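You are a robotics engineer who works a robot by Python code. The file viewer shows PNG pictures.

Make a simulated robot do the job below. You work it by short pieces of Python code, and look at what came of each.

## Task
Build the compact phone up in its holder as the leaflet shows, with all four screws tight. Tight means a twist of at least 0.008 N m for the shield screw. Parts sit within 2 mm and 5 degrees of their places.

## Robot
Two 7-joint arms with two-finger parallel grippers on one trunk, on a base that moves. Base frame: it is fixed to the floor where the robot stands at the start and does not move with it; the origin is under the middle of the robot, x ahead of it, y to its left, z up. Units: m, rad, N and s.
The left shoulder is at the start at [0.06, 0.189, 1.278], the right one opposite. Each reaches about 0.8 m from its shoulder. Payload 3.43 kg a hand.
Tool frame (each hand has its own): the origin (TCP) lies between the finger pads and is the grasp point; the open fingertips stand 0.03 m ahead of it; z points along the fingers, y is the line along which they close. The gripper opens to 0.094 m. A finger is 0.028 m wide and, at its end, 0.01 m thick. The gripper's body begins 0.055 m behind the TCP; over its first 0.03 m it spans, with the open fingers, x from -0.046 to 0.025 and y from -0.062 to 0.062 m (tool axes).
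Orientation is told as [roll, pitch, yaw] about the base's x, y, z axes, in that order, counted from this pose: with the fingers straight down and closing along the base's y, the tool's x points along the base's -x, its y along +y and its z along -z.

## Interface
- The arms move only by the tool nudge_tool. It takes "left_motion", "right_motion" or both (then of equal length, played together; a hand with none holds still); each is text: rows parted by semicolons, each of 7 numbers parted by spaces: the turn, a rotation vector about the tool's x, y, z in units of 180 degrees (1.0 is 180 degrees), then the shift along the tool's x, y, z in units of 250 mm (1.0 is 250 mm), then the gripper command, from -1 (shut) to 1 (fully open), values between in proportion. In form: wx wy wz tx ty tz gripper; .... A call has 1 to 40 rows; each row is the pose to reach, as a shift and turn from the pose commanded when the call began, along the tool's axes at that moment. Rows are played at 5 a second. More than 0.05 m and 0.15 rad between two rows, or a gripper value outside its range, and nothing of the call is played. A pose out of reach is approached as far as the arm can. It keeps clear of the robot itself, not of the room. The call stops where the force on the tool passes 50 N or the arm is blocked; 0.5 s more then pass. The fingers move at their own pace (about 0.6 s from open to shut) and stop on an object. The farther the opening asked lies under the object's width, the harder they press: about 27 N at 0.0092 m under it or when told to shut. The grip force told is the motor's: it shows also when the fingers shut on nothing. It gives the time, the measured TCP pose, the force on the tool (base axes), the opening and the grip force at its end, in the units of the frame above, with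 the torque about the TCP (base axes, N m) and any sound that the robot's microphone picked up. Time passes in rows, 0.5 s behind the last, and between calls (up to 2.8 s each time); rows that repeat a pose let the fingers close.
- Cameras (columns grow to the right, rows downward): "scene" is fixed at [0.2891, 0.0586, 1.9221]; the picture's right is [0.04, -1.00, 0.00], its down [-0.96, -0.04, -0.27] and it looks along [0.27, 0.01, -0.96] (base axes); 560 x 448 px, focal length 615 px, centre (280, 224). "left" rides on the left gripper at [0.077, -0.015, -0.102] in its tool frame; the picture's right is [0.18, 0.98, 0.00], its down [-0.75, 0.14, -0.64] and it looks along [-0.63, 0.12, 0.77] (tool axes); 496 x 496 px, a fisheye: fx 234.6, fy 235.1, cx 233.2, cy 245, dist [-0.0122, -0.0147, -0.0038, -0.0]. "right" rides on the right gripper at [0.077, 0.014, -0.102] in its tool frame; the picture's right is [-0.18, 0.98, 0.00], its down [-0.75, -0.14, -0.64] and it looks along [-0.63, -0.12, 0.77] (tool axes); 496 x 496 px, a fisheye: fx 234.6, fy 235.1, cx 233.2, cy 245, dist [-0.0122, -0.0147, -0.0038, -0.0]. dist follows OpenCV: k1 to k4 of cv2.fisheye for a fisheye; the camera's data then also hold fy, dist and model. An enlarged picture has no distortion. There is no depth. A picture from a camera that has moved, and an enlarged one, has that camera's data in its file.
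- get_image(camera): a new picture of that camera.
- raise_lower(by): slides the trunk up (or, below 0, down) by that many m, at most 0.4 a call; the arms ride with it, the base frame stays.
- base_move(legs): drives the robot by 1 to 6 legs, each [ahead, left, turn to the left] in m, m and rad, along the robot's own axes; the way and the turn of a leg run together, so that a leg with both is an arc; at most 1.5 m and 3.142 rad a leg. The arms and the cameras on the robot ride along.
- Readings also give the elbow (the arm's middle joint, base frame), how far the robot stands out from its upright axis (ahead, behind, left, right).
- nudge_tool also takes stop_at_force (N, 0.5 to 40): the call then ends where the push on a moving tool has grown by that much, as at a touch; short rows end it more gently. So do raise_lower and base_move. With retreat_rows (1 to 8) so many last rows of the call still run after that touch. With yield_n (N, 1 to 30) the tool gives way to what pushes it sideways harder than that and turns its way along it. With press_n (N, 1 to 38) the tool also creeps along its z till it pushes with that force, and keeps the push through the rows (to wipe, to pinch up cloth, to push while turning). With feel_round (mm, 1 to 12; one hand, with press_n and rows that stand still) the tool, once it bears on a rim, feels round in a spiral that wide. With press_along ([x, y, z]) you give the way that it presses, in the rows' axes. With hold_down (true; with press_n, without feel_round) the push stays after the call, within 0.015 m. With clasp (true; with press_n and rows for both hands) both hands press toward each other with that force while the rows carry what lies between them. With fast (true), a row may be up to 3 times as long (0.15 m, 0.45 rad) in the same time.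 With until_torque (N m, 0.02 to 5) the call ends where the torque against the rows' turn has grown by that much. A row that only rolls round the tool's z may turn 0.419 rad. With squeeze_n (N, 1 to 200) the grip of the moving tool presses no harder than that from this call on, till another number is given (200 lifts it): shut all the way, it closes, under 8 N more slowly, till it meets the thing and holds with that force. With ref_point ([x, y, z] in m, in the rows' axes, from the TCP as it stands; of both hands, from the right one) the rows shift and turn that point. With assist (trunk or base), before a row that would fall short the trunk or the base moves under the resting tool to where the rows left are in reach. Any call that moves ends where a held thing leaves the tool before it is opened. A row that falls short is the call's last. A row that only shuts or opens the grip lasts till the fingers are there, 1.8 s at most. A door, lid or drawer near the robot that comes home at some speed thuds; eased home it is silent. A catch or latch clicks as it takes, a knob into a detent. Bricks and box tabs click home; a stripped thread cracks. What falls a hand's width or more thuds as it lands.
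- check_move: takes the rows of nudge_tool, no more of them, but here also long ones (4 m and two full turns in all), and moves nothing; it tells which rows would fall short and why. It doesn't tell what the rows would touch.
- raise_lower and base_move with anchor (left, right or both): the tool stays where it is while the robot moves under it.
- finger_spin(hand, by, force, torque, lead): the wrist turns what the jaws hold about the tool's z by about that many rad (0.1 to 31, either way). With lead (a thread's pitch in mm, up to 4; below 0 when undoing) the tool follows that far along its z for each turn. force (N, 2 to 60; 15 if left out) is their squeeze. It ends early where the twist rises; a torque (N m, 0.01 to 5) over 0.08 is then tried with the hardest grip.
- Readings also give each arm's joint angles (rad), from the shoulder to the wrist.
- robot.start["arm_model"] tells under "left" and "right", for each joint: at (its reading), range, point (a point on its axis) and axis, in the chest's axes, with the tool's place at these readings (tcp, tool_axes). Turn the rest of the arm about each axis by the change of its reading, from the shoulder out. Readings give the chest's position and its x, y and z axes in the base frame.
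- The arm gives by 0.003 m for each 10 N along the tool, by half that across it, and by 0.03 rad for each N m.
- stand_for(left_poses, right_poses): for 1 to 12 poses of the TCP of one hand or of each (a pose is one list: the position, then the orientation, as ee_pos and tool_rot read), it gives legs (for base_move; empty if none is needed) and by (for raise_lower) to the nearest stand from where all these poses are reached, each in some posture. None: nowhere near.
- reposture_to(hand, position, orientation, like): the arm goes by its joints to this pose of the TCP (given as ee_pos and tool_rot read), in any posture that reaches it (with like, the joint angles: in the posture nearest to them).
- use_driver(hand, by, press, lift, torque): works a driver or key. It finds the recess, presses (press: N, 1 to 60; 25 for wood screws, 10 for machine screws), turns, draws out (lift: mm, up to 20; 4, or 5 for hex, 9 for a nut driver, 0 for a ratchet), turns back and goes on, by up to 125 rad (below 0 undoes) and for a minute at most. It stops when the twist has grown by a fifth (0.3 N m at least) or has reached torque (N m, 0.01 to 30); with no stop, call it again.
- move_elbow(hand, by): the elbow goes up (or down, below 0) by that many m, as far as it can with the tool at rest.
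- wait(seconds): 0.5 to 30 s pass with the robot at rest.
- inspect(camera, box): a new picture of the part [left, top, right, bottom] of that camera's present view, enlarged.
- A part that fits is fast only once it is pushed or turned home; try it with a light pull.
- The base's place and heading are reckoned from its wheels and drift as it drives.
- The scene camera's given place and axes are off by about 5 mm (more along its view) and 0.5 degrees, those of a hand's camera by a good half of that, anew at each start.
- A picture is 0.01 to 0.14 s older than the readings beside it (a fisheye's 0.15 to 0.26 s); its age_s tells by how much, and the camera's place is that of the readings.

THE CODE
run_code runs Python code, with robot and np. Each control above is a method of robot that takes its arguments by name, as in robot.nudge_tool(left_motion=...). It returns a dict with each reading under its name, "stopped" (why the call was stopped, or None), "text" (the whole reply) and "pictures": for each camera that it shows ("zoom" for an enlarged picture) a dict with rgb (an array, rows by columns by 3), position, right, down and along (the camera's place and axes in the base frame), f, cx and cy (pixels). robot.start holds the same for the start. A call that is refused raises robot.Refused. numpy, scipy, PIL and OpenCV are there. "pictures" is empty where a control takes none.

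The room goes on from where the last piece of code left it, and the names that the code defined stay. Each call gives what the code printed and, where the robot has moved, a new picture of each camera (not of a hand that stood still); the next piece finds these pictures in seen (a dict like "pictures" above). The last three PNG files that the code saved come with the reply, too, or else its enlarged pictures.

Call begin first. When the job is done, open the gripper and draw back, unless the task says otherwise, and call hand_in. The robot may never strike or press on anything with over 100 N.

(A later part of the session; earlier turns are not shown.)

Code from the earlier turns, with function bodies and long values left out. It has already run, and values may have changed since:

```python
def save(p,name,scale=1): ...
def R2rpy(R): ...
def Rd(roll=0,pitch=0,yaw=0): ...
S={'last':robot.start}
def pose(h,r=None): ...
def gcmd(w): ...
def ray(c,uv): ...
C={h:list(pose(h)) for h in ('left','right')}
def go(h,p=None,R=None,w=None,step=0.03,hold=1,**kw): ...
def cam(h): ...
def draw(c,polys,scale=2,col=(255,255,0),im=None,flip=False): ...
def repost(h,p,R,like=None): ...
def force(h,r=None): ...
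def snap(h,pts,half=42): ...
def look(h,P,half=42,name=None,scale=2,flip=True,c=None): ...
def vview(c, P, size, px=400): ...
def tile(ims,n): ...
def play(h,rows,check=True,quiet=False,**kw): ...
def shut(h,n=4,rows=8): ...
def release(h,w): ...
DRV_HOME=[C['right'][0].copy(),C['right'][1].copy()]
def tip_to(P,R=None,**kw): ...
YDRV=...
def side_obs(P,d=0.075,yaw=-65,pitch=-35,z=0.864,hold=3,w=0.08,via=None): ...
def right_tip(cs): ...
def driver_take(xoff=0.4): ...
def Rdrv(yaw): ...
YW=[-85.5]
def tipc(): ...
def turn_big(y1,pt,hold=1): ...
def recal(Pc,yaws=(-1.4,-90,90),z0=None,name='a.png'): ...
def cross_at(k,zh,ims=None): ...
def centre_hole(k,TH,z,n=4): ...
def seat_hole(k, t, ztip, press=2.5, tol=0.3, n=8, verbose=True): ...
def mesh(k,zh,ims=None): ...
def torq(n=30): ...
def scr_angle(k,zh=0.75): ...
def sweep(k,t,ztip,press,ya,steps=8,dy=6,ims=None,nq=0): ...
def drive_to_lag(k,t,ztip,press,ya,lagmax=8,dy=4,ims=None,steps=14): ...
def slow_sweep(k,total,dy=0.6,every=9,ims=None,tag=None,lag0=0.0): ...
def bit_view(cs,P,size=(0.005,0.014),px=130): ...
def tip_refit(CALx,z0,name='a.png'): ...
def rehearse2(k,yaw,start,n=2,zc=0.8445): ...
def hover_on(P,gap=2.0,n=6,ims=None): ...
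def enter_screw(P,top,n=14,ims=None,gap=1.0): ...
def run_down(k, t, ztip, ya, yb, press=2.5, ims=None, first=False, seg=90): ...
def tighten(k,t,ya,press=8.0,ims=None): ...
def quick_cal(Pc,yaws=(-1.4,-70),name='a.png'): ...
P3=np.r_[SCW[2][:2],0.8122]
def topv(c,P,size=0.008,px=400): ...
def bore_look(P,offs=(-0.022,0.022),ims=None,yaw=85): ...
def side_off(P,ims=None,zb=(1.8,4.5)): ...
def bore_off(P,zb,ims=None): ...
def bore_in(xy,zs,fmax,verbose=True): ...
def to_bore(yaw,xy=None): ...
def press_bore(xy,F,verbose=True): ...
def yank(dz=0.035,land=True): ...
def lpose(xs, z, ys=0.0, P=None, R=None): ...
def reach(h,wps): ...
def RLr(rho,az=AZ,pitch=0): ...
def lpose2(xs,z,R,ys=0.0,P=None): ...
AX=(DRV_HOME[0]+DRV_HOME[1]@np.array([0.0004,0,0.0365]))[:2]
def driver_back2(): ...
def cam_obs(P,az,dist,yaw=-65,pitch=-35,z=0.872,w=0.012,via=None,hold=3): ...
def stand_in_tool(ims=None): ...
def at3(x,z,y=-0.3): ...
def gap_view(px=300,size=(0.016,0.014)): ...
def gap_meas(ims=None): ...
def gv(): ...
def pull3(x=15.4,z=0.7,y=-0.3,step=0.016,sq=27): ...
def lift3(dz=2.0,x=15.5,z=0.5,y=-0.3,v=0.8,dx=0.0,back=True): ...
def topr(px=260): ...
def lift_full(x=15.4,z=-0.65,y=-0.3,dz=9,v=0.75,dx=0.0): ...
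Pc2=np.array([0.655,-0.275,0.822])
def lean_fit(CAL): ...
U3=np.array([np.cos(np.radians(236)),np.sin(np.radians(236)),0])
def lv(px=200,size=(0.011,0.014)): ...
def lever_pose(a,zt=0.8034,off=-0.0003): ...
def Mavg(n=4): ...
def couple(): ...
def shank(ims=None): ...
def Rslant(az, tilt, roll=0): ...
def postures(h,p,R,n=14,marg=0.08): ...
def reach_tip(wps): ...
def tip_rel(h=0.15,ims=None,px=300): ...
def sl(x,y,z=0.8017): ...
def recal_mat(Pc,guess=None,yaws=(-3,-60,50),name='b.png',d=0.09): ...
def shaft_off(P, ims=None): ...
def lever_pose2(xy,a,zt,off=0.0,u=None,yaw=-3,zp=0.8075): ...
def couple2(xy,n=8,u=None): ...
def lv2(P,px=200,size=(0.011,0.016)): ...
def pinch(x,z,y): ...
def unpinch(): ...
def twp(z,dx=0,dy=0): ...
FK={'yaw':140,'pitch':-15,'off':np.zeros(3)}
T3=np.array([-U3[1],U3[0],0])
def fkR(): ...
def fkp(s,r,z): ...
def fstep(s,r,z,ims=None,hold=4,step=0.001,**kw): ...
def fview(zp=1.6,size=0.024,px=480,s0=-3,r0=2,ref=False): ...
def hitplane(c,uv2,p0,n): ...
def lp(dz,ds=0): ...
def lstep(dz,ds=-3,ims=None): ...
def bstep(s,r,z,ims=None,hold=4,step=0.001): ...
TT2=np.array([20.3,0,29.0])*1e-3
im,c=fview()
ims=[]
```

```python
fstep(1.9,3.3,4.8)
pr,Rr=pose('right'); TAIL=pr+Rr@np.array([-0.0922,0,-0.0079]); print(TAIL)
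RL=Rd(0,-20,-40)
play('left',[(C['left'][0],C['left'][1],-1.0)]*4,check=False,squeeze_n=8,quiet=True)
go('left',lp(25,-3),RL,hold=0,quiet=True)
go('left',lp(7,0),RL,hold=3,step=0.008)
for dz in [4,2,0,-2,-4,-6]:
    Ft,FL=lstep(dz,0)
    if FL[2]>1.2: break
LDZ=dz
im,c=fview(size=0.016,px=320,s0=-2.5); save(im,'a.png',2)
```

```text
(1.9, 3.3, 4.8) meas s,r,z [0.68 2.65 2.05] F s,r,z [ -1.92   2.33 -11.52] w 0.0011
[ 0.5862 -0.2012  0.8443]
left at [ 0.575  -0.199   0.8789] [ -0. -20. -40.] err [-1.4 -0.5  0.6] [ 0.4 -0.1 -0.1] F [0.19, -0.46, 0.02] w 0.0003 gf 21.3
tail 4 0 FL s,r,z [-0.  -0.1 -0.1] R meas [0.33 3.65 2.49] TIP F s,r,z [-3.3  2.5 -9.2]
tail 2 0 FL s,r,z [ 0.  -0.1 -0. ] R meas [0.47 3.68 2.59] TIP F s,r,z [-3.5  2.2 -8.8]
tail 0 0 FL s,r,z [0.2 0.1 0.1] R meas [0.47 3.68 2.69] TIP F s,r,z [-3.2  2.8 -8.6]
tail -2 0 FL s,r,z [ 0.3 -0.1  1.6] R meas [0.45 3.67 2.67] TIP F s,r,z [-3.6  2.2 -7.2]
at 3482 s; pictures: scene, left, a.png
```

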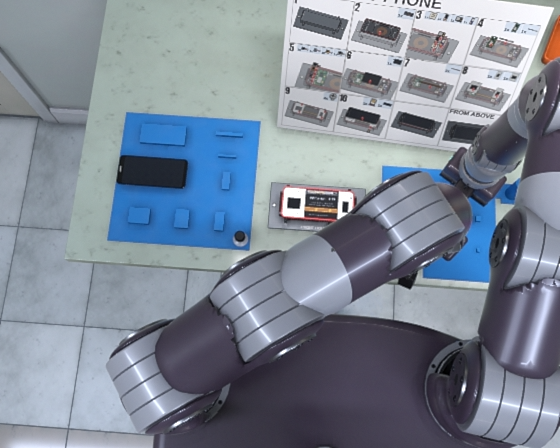

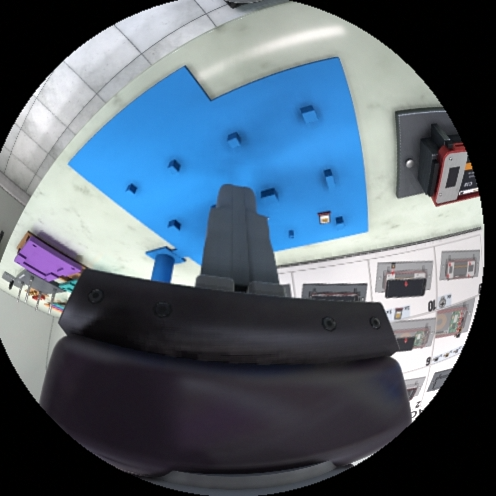

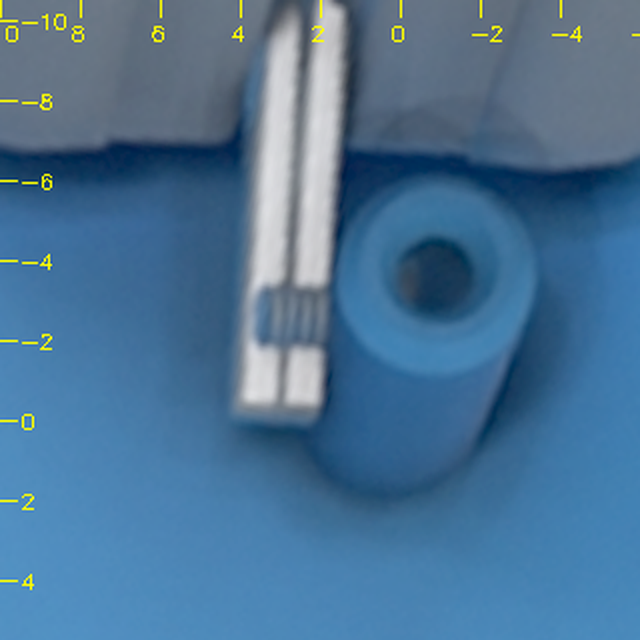

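```python
ims=[]
for z_ in [5.8,6.6,7.4,8.2]:
    Ft=bstep(1.7,3.4,z_,ims,hold=14)
    if Ft[2]<-18 or Ft[2]>-2: break
save(tile(ims,2),'a.png',1.5)
```

```text
(1.7, 3.4, 5.8) meas [0.56 3.61 2.79] FL [0.7 0.4 2. ] TIP F s,r,z [-3.7  2.7 -6.8]
(1.7, 3.4, 6.6) meas [2.39 3.46 2.99] FL [0.6 0.3 2.4] TIP F s,r,z [-3.2  2.7 -9.3]
(1.7, 3.4, 7.4) meas [2.25 3.44 3.29] FL [0.2 0.3 3.2] TIP F s,r,z [ -3.4   2.3 -11.3]
(1.7, 3.4, 8.2) meas [1.75 2.33 3.55] FL [0.  0.4 3.4] TIP F s,r,z [ -3.7   2.6 -11.2]
at 3495 s; pictures: scene, a.png
```

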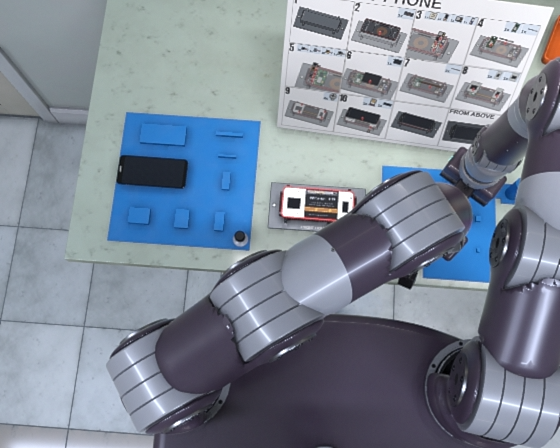

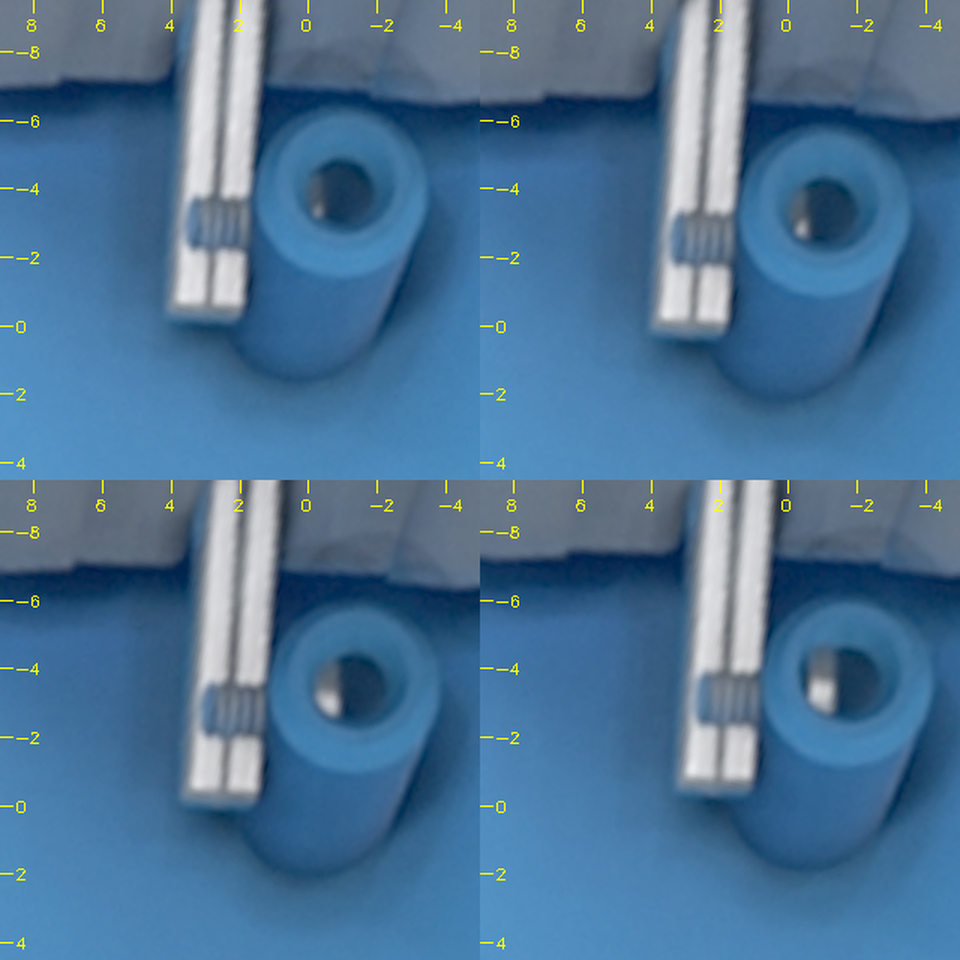

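```python
ims=[]
lstep(0,0)
for z_ in [8.2,8.7,9.2,9.7]:
    Ft=bstep(1.7,3.5,z_,ims,hold=14)
    if Ft[2]<-18 or Ft[2]>-2: break
save(tile(ims,2),'a.png',1.5)
```

```text
tail 0 0 FL s,r,z [-0.4 -0.1  1.2] R meas [1.7  2.4  3.83] TIP F s,r,z [ -3.    2.6 -12.4]
(1.7, 3.5, 8.2) meas [0.49 3.02 3.67] FL [-0.9 -0.2  1. ] TIP F s,r,z [ -3.6   2.5 -11.7]
(1.7, 3.5, 8.7) meas [0.52 3.02 3.89] FL [-0.6 -0.2  1.6] TIP F s,r,z [ -3.5   2.2 -10.3]
(1.7, 3.5, 9.2) meas [0.16 3.52 4.41] FL [-1.2 -0.3  2.2] TIP F s,r,z [ -4.1   1.8 -12.2]
(1.7, 3.5, 9.7) meas [2.24 3.13 8.79] FL [-0.2 -0.3  3.5] TIP F s,r,z [-2.3  1.5 -5.5]
at 3509 s; pictures: scene, right, a.png
```

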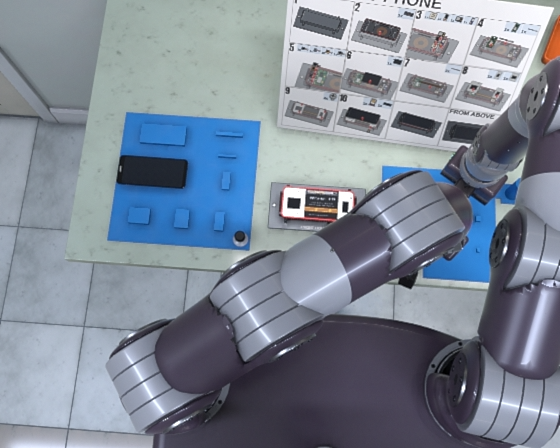

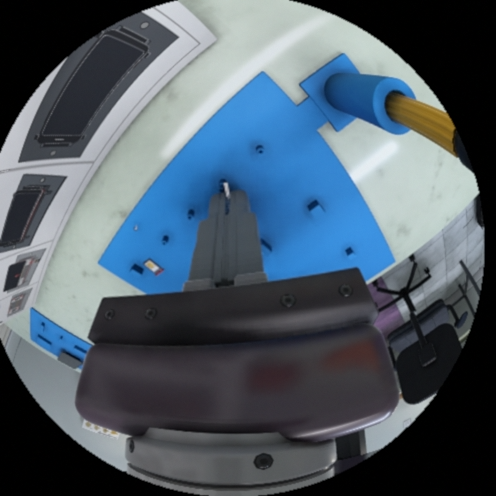

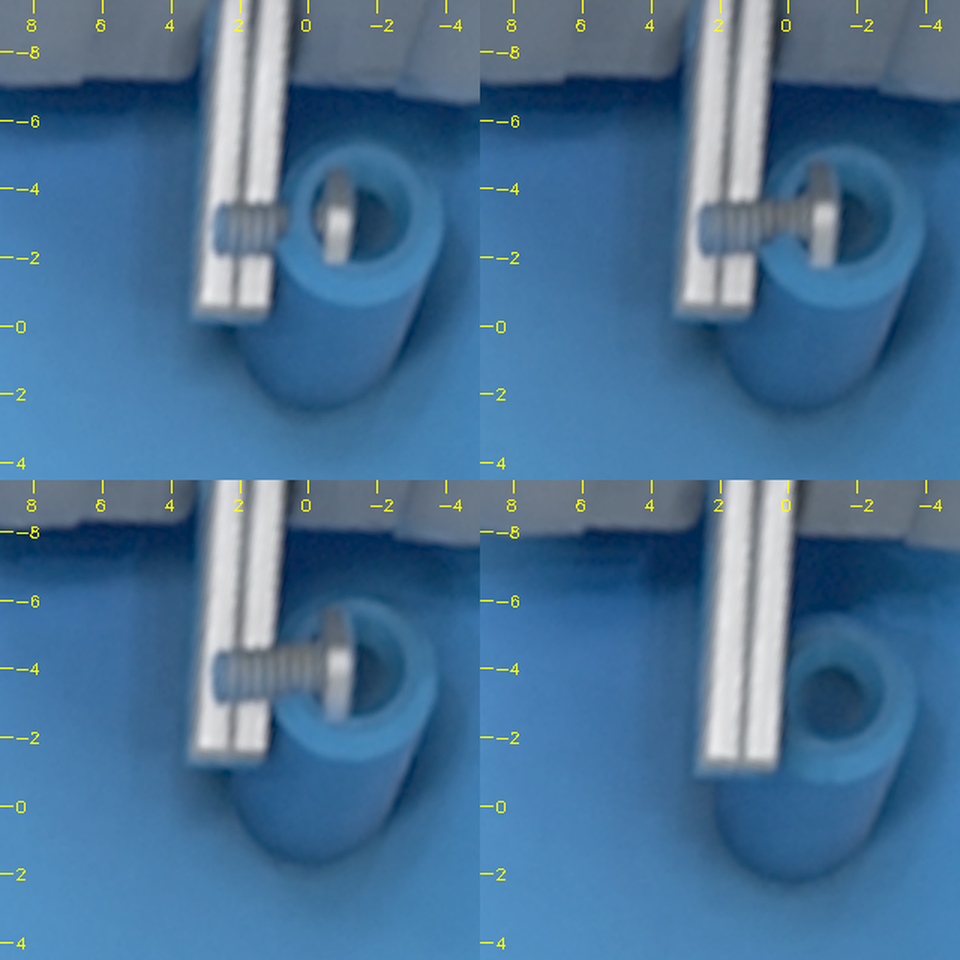

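```python
go('left',lp(40,-20),RL,hold=0,quiet=True)
go('right',C['right'][0]+[-0.002,0.002,0.02],hold=3,step=0.01)
c=cam('right'); 
c0=seen['right']; d=ray(c0,np.array([135.5,228.])); P=c0['position']+d*(0.805-c0['position'][2])/d[2]; print(P)
z=look('right',P,half=36,name='a.png',scale=2)
zs=look('scene',P,half=30,name='b.png',scale=2)
```

```text
right at [ 0.6588 -0.2546  0.863 ] [  0.   0. 144.] err [ 1.3 -0.   0. ] [0.2 0.2 0. ] F [0.16, -0.29, 0.07] w 0.0011 gf 27.0
[ 0.7026 -0.1897  0.805 ]
at 3513 s; pictures: scene, right, left, a.png, b.png
```

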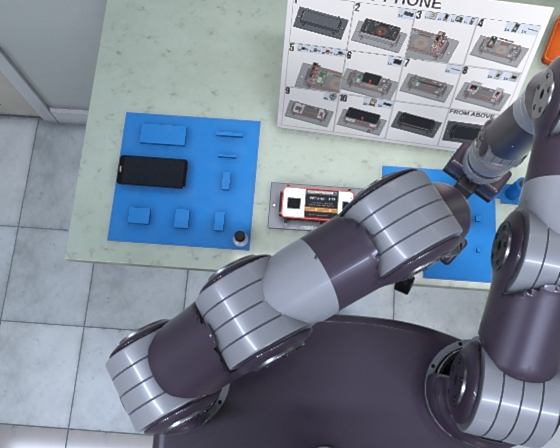

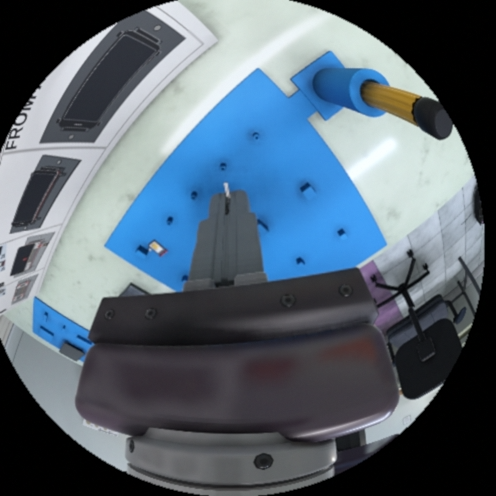

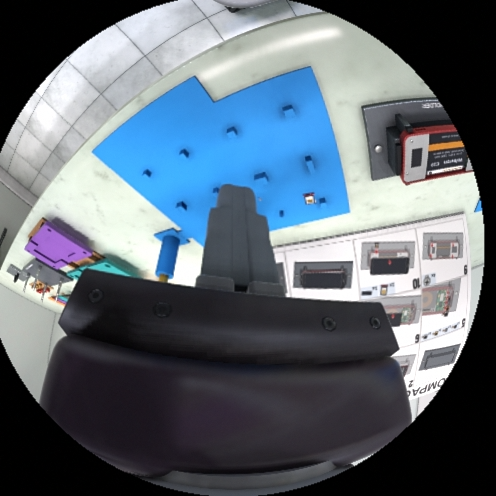

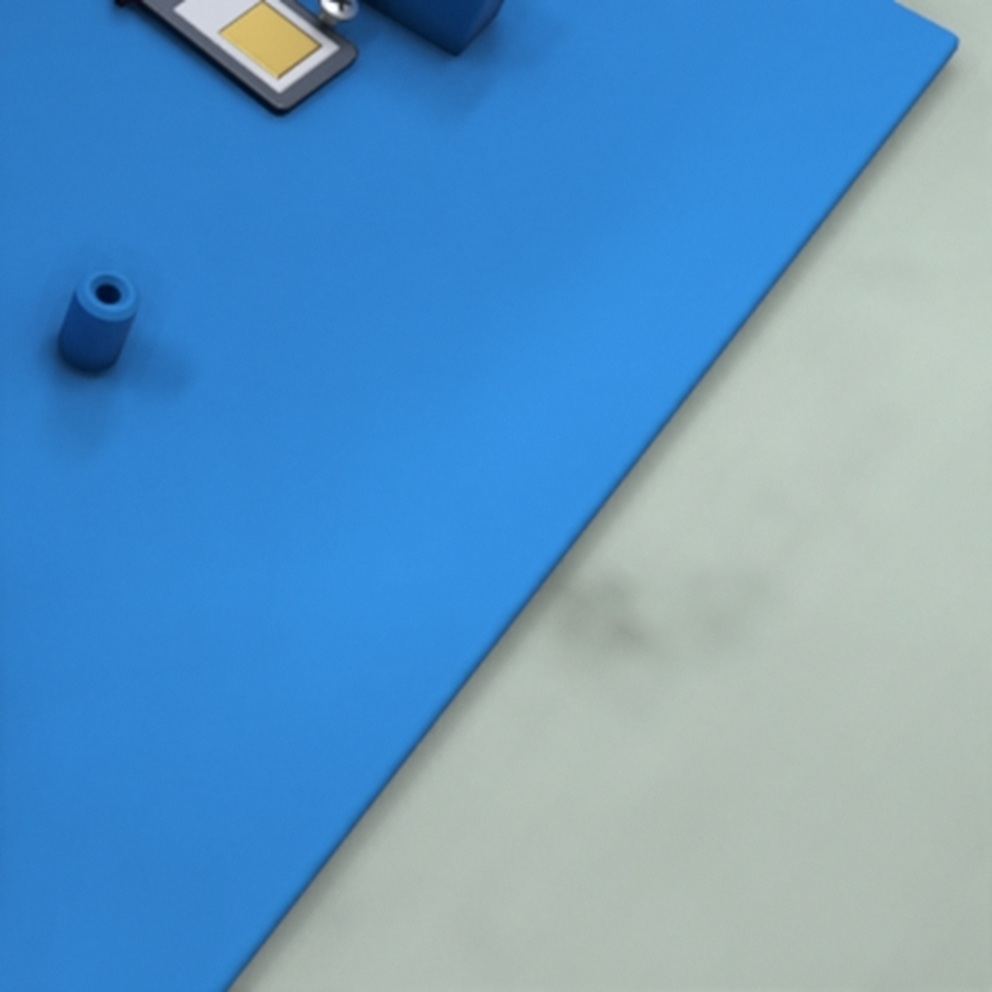

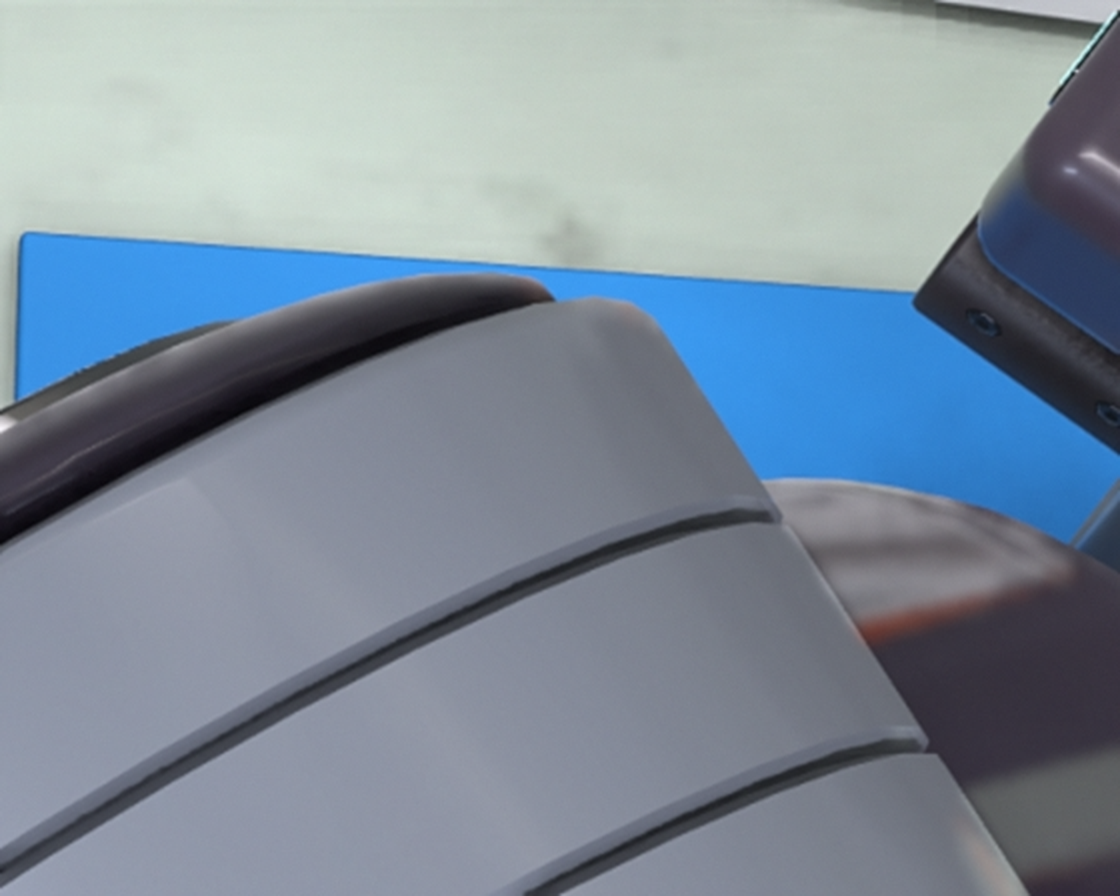

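```python
P=hitplane(z,(338,8),np.array([0,0,0.805]),np.array([0,0,1.])); print(P); SC3=P.copy()
release('left',0.06)
go('left',np.array([0.66,-0.13,0.885]),Rd(0,-12,-80),hold=4)
zl=snap('left',[P],half=30)[0]; save(np.ascontiguousarray(zl['rgb'][::-1,::-1]),'a.png',2)
zr=look('right',P,half=24,name='b.png',scale=2)
```

```text
[ 0.6747 -0.1558  0.805 ]
left at [ 0.5597 -0.1861  0.9119] [ -0. -20. -40.] err [-2.2 -1.  -0.3] [-0.  -0.  -0.1] F [0.06, 0.03, -0.03] w 0.0604 gf 0.1
left at [ 0.66  -0.13   0.885] [  0. -12. -80.] err [-2.2  1.  -0.2] [ 0.2 -0.  -0.3] F [0.31, 0.33, -0.04] w 0.0604 gf 0.1
at 3517 s; pictures: scene, left, a.png, b.png
```

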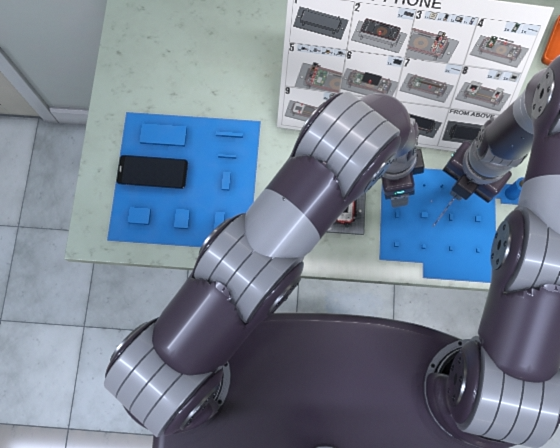

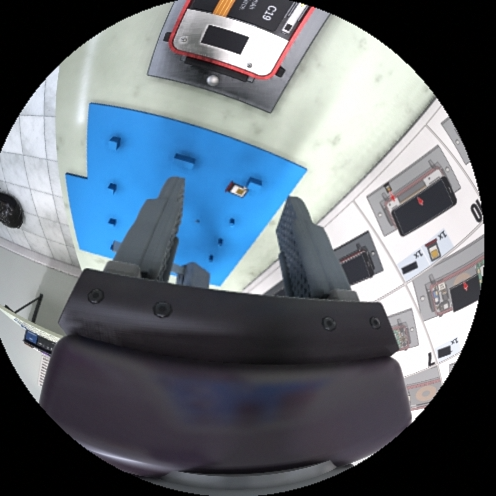

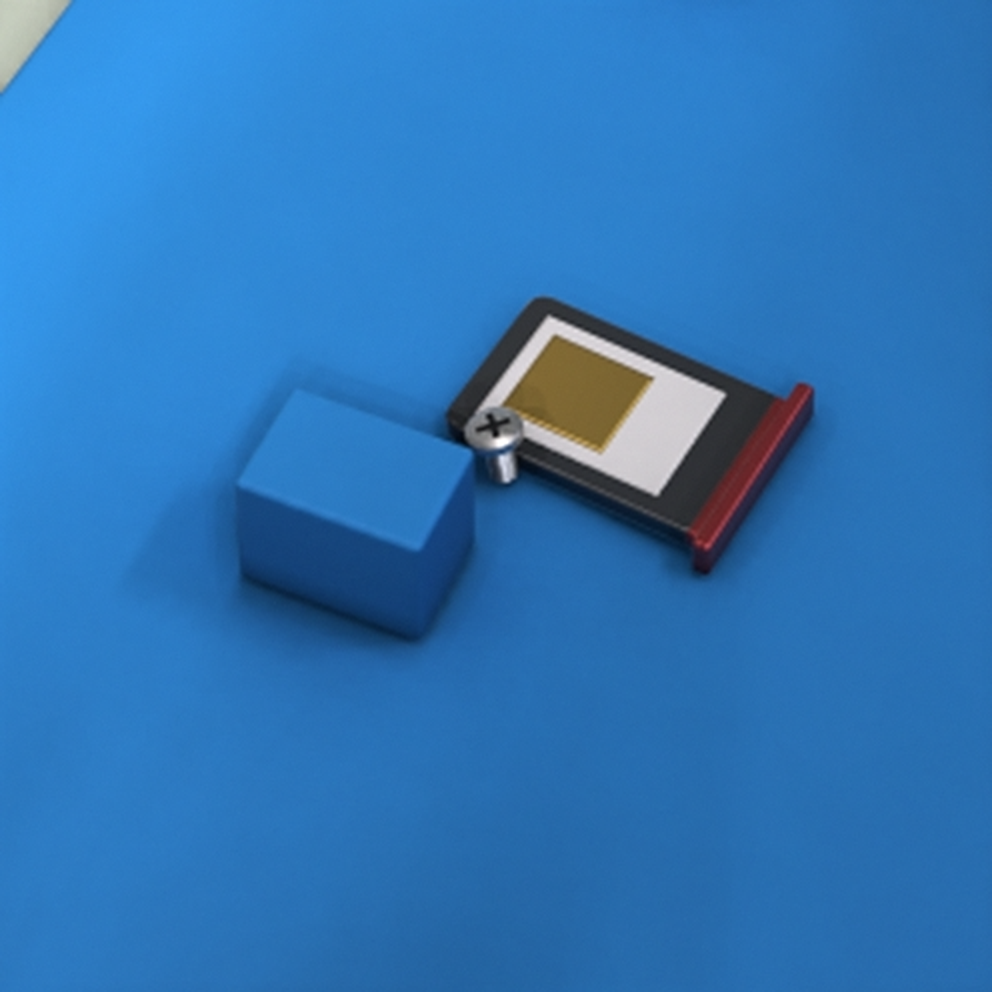

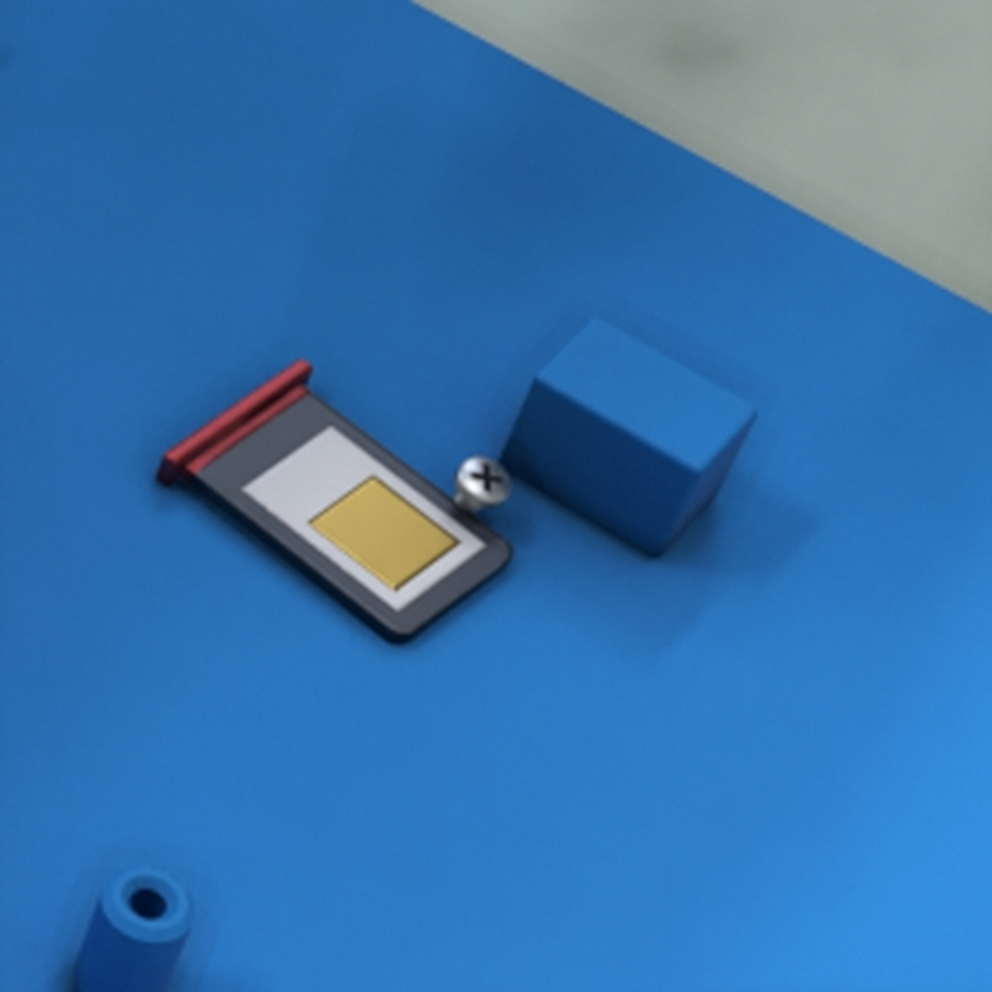

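```python
Hl=hitplane(zl,(494,427),np.array([0,0,0.8071]),np.array([0,0,1.])); Hr=hitplane(zr,(486,478),np.array([0,0,0.8071]),np.array([0,0,1.])); print(Hl,Hr); SC3=(Hl+Hr)/2
go('left',np.array([0.64,-0.08,0.93]),hold=0,quiet=True)
go('left',np.array([0.60,0.05,0.93]),Rd(0,-35,-70),w=0.08,hold=0,quiet=True)
go('right',np.array([0.645,-0.245,0.90]),hold=0,quiet=True)
go('right',np.array([0.61,-0.24,0.975]),Rd(0,0,130),hold=0,quiet=True)
for y in [55,-20,-94.8]:
    go('right',np.array([0.61,-0.24,0.975]),Rd(0,0,y),hold=0,quiet=True)
Rb=Rd(0,16.5,-94.8); tiph=np.array([0.5188,-0.208,0.8035+0.010]); pb=tiph-Rb@np.array([0.0203,0,0.0305])
print(pb,reach('right',[(np.r_[pb[:2],0.93],Rb),(pb,Rb)]))
go('right',np.array([0.57,-0.235,0.92]),Rb,hold=0,quiet=True)
go('right',pb+[0,0,0.02],Rb,hold=3)
print(S['last']['right_joint angles'])
zs=look('scene',np.array([0.515,-0.27,0.81]),half=50,name='b.png',scale=2)
```

```text
[ 0.6758 -0.1569  0.8071] [ 0.6749 -0.1565  0.8071]
[ 0.5164 -0.236   0.837 ] every row is in reach
right at [ 0.5164 -0.236   0.857 ] [  0.   16.5 -94.8] err [-0.  -0.1  0.6] [ 0.   0.1 -0.1] F [-0.06, -0.01, -0.72] w 0.0011 gf 26.8
[0.464, 0.391, 1.122, 1.707, 1.459, 0.269, -0.278]
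at 3535 s; pictures: scene, right, left, b.png
```

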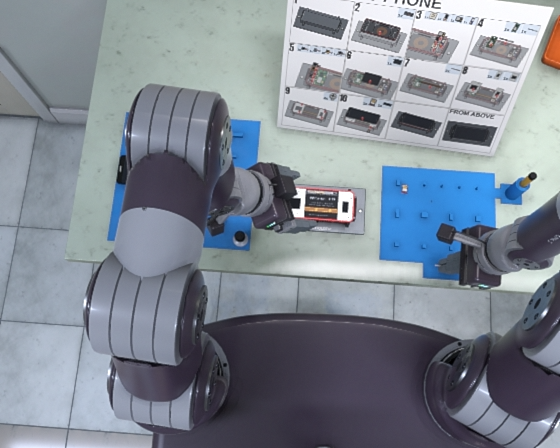

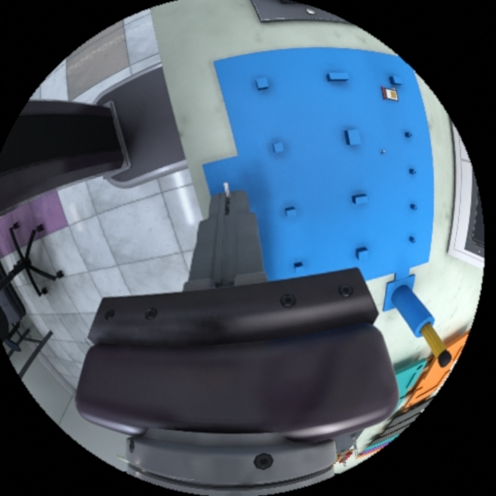

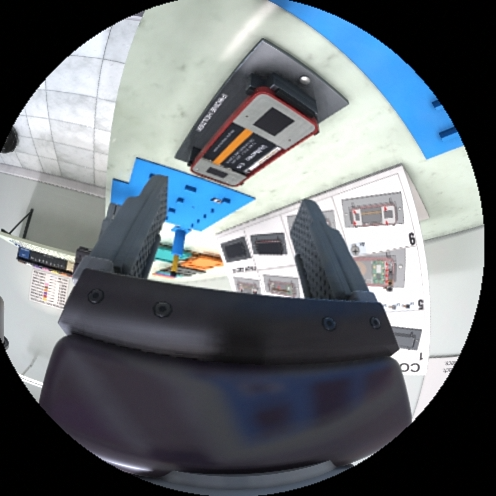

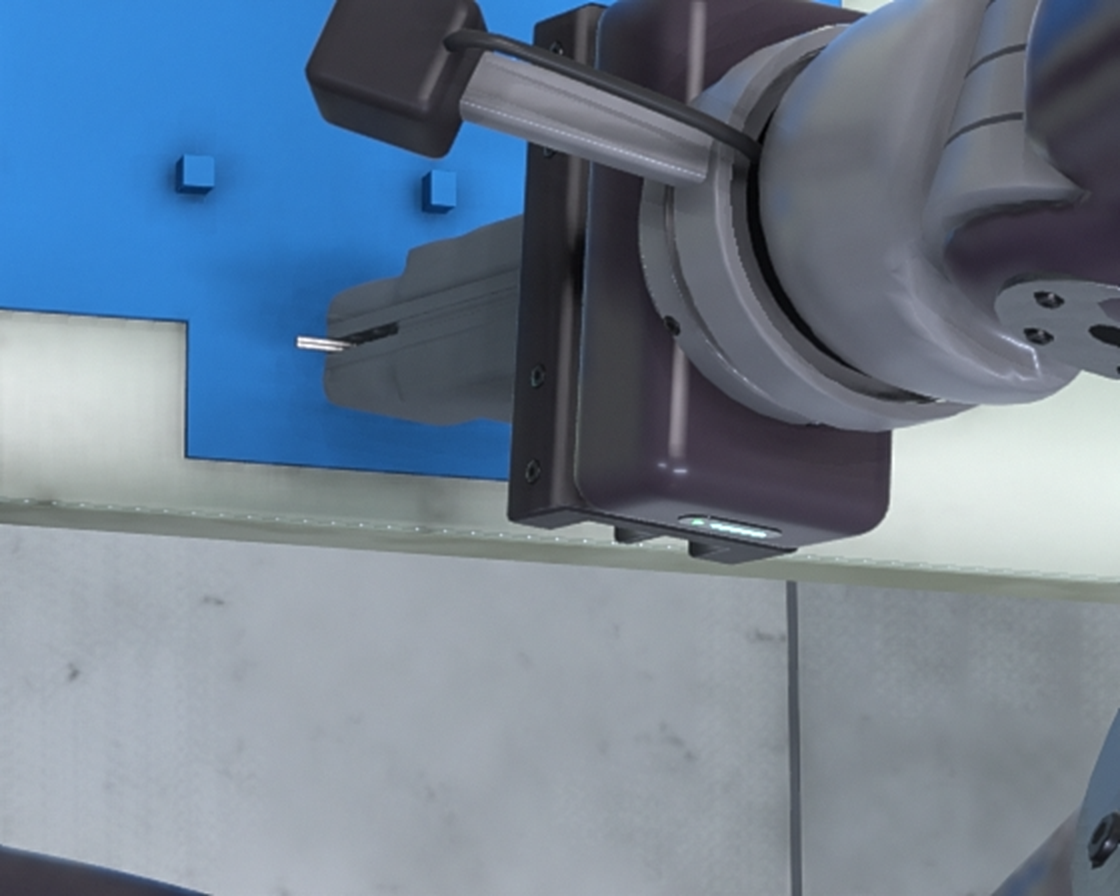

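```python
go('right',pb+[0,0,0.003],Rb,hold=2,step=0.005,stop_at_force=2)
for k in range(1,9):
    go('right',pb+[0,0,0.003-0.001*k],Rb,hold=3,step=0.002,quiet=True); F=force('right'); print(k,F,S['last']['right_wrist_torque'])
    if F[2]>1.0: break
p_=C['right'][0]+[0,0,0.0003]
rows=[(p_,Rb,gcmd(w)) for w in [0.0095,0.0095,0.0095,0.0095,0.011,0.012,0.013,0.014,0.015,0.016,0.018,0.02,0.022,0.024,0.024]]
play('right',rows,check=False)
z=look('right',tiph,half=60,name='a.png',scale=2)
go('right',p_+Rb[:,2]*-0.03+[0,0,0.01],hold=2,step=0.008)
go('right',np.array([0.60,-0.29,0.92]),Rd(0,0,-94.8),hold=2)
zs=look('scene',np.array([0.515,-0.27,0.81]),half=50,name='b.png',scale=2)
```

```text
right at [ 0.5164 -0.236   0.84  ] [  0.   16.5 -94.8] err [-0.4 -0.3  0.5] [ 0.   0.1 -0.1] F [0.02, -0.39, -0.64] w 0.0011 gf 26.7
1 [-0.01  0.31 -0.25] [-0.04, -0.03, -0.05]
2 [ 0.13 -0.05 -0.33] [-0.03, -0.01, -0.01]
3 [-0.07 -0.08 -0.33] [-0.03, -0.02, -0.02]
4 [ 0.28  0.01 -0.01] [0.06, 0.01, -0.01]
5 [0.03 0.42 0.08] [0.02, -0.02, 0.02]
6 [0.06 1.01 2.84] [0.04, -0.03, 0.03]
NOTE ['heard: click']
right at [ 0.5164 -0.236   0.8343] [  0.   16.5 -94.8] err [1.3 0.5 1.2] [-0.1  0.1 -0.2] F [-0.67, -0.17, 3.08] w 0.0242 gf 0.1
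right at [ 0.5157 -0.2445  0.873 ] [  0.   16.5 -94.8] err [-0.1 -1.   0.4] [-0.1  0.1 -0.2] F [-0.29, 0.38, 0.21] w 0.024 gf 0.0
right at [ 0.6  -0.29  0.92] [  0.    0.  -94.8] err [-0.3  0.   1.1] [-0.  -0.1 -0. ] F [-0.33, -0.1, 0.31] w 0.024 gf 0.0
at 3549 s; pictures: scene, right, a.png, b.png
```

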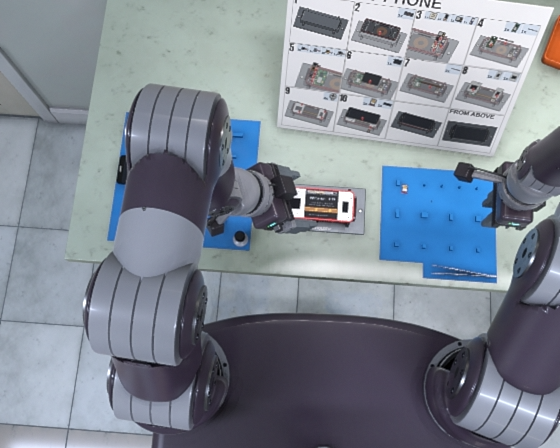

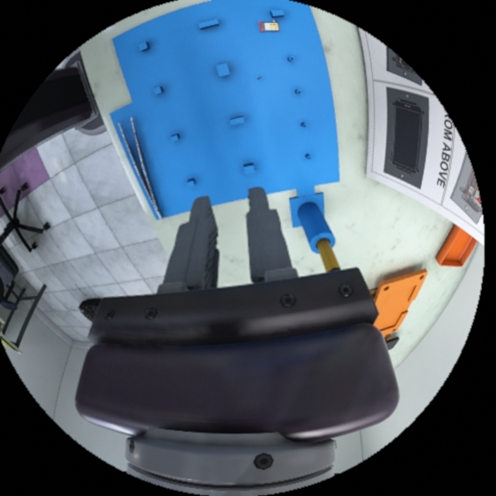

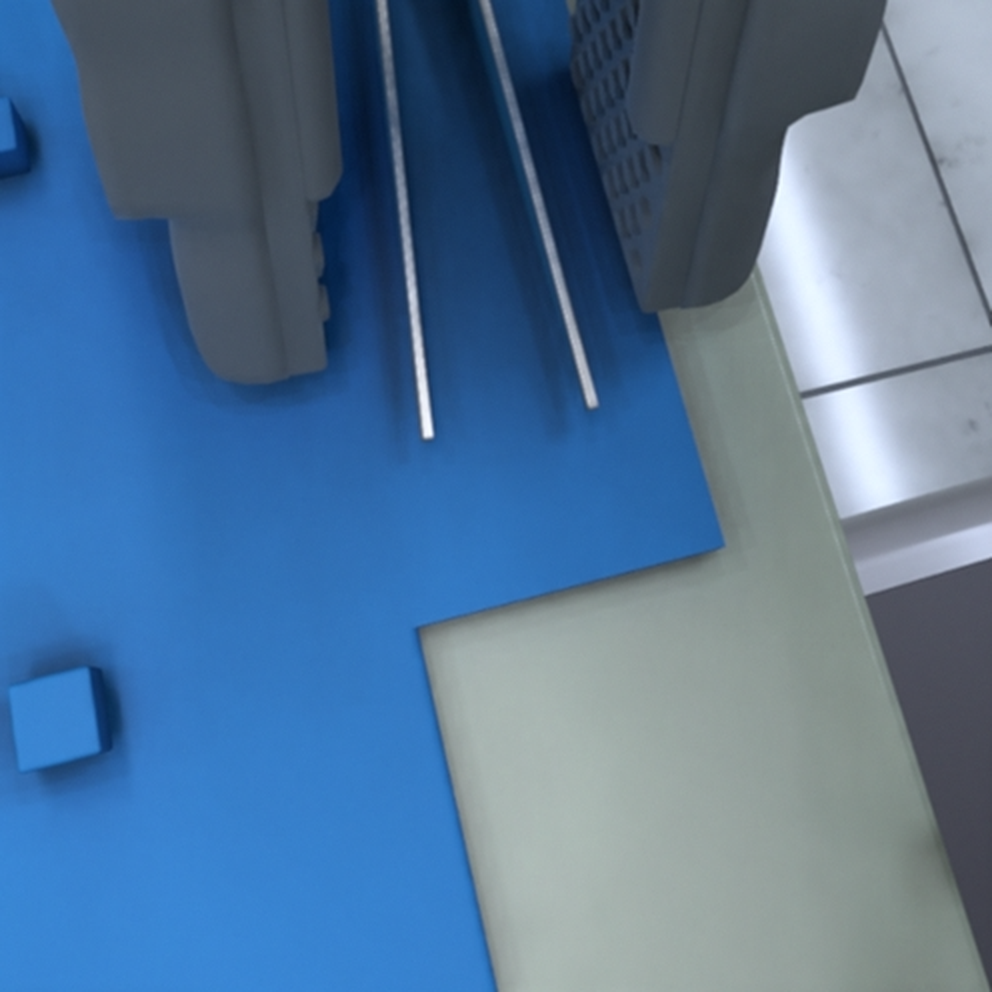

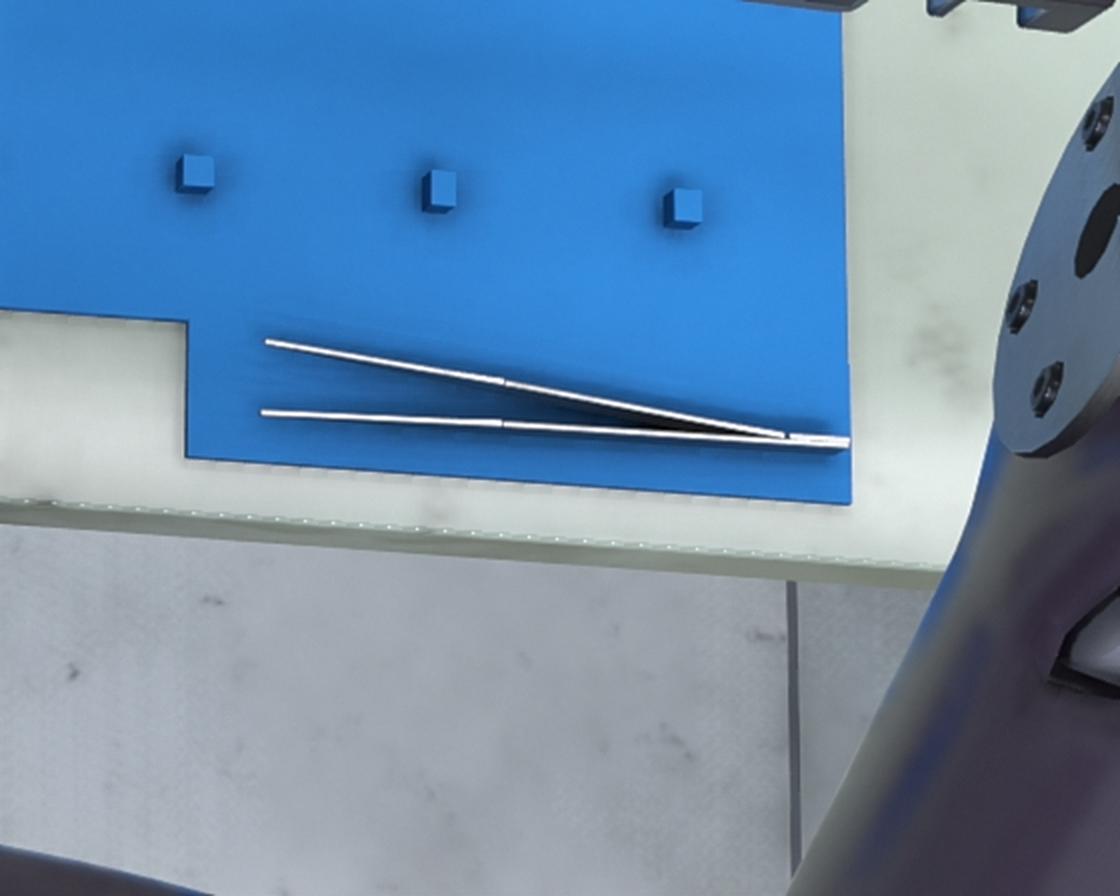

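```python
print(S['last']['right_joint angles'], YDRV, AX, np.degrees(R2rpy(DRV_HOME[1])))
go('right',np.array([0.61,-0.27,0.975]),Rd(0,0,-60),hold=0,quiet=True)
print(S['last']['right_joint angles'])
if abs(S['last']['right_joint angles'][4])>0.4:
    repost('right',np.array([0.61,-0.27,0.975]),Rd(0,0,-60),like=[0.16,0.72,-0.2,2.4,0,0.26,0.87])
q=driver_take(0.4); print(q, S['last']['right_joint angles'], S['last']['right_gripper_width'], S['last']['right_gripper_force'])
YW[0]=float(np.degrees(R2rpy(DRV_HOME[1]))[2])
print(tipc(),YW)
```

```text
[0.326, 0.916, -0.148, 2.307, -0.002, 0.065, 1.328] [ 0.8956 -0.1294 94.5     0.0008  0.0018  1.5751  0.631   0.033 ] [ 0.6696 -0.3628] [  0.    0.  -35.5]
[0.255, 0.752, -0.178, 2.346, -0.012, 0.218, 0.801]
tube in tool [-0.38 -0.59 37.  ] tilt [  0.     0.17 -35.45]
tube in tool [ 1.09 -0.1  36.62] tilt [  0.02   0.2  -35.42]
tube in tool [-0.01  0.33 36.65] tilt [  0.01   0.2  -35.43]
tube in tool [ 0.    0.33 36.61] tilt [  0.01   0.2  -35.42]
tube in tool [ 0.32 -0.66 36.53] tilt [ -0.01   0.19 -35.4 ]
tube in tool [-0.68 -0.31 37.16] tilt [ -0.     0.2  -35.39]
tube in tool [ 0.62  0.45 36.06] tilt [  0.05   0.22 -35.38]
tube in tool [ 1.23 -0.3  36.83] tilt [  0.03   0.22 -35.38]
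tube in tool [ 1.21 -0.31 36.84] tilt [  0.04   0.24 -35.39]
tube in tool [ 1.18 -0.31 36.86] tilt [  0.04   0.25 -35.38]
tube in tool [ 1.21 -0.3  36.86] tilt [  0.04   0.25 -35.38]
tube in tool [ 0.13 -0.01 36.38] tilt [  0.05   0.22 -35.38]
tube in tool [ 0.26  0.43 36.15] tilt [  0.05   0.22 -35.38]
tube in tool [-0.25  0.1  36.14] tilt [  0.04   0.24 -35.39]
tube in tool [ 0.29 -0.64 36.94] tilt [  0.06   0.27 -35.41]
tube in tool [ 0.55 -0.01 36.04] tilt [  0.05   0.26 -35.39]
right at [ 0.6696 -0.364   0.898 ] [  0.    0.  -35.5] err [ 0.1  0.7 -1.3] [0.2 0.2 0.1] F [0.3, 0.21, 0.34] w 0.0125 gf 23.8
[ 0.5537 -0.0084 36.0372] [0.442, 0.843, -0.14, 1.944, 0.002, 0.496, 0.175] 0.0125 23.9
[ 0.6688 -0.3636  0.8885] [-35.50000000000002]
at 3590 s; pictures: scene, right, 11453_zoom.png, 11456_zoom.png, 11457_zoom.png
```

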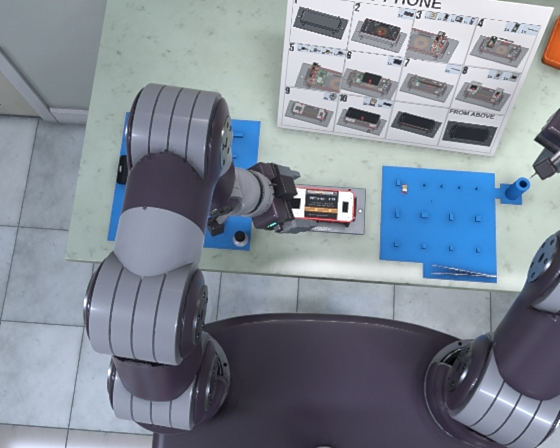

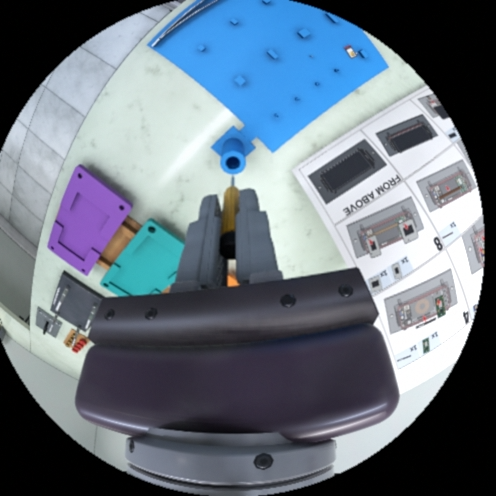

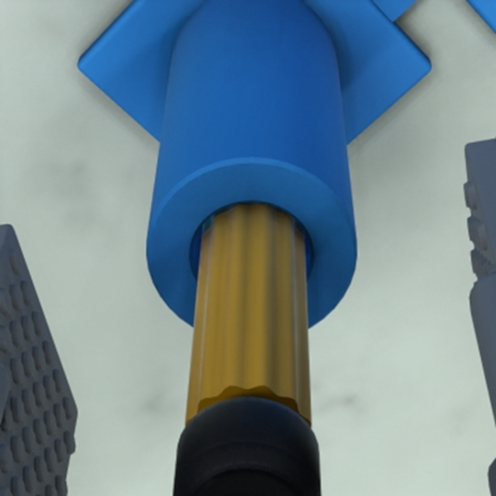

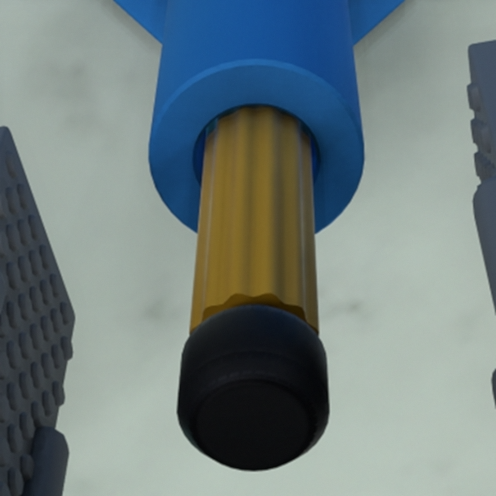

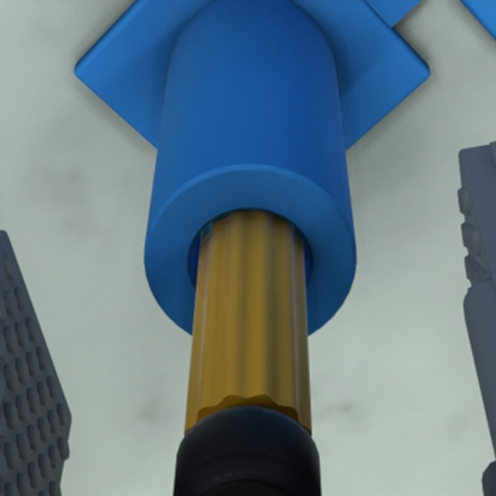

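```python
tip_to(np.r_[Pc2[:2],0.885],Rdrv(-3),hold=0,quiet=True); YW[0]=-3
tip_to(Pc2,Rdrv(-3),hold=2,quiet=True); side_obs(Pc2,d=0.09,via=0.905)
a_=snap('right',[Pc2]); b_=snap('left',[Pc2+[0,0,0.012]]); t1,up=right_tip(a_)
save(np.hstack([np.array(draw(vview(cs,t1+[0,0,0.004],(0.016,0.02),400),[[t1],[t1+up*0.005],[t1+up*0.011]],1,(255,0,0))) for cs in (a_,b_)]),'a.png')
```

```text
at 3598 s; pictures: scene, right, left, a.png
```

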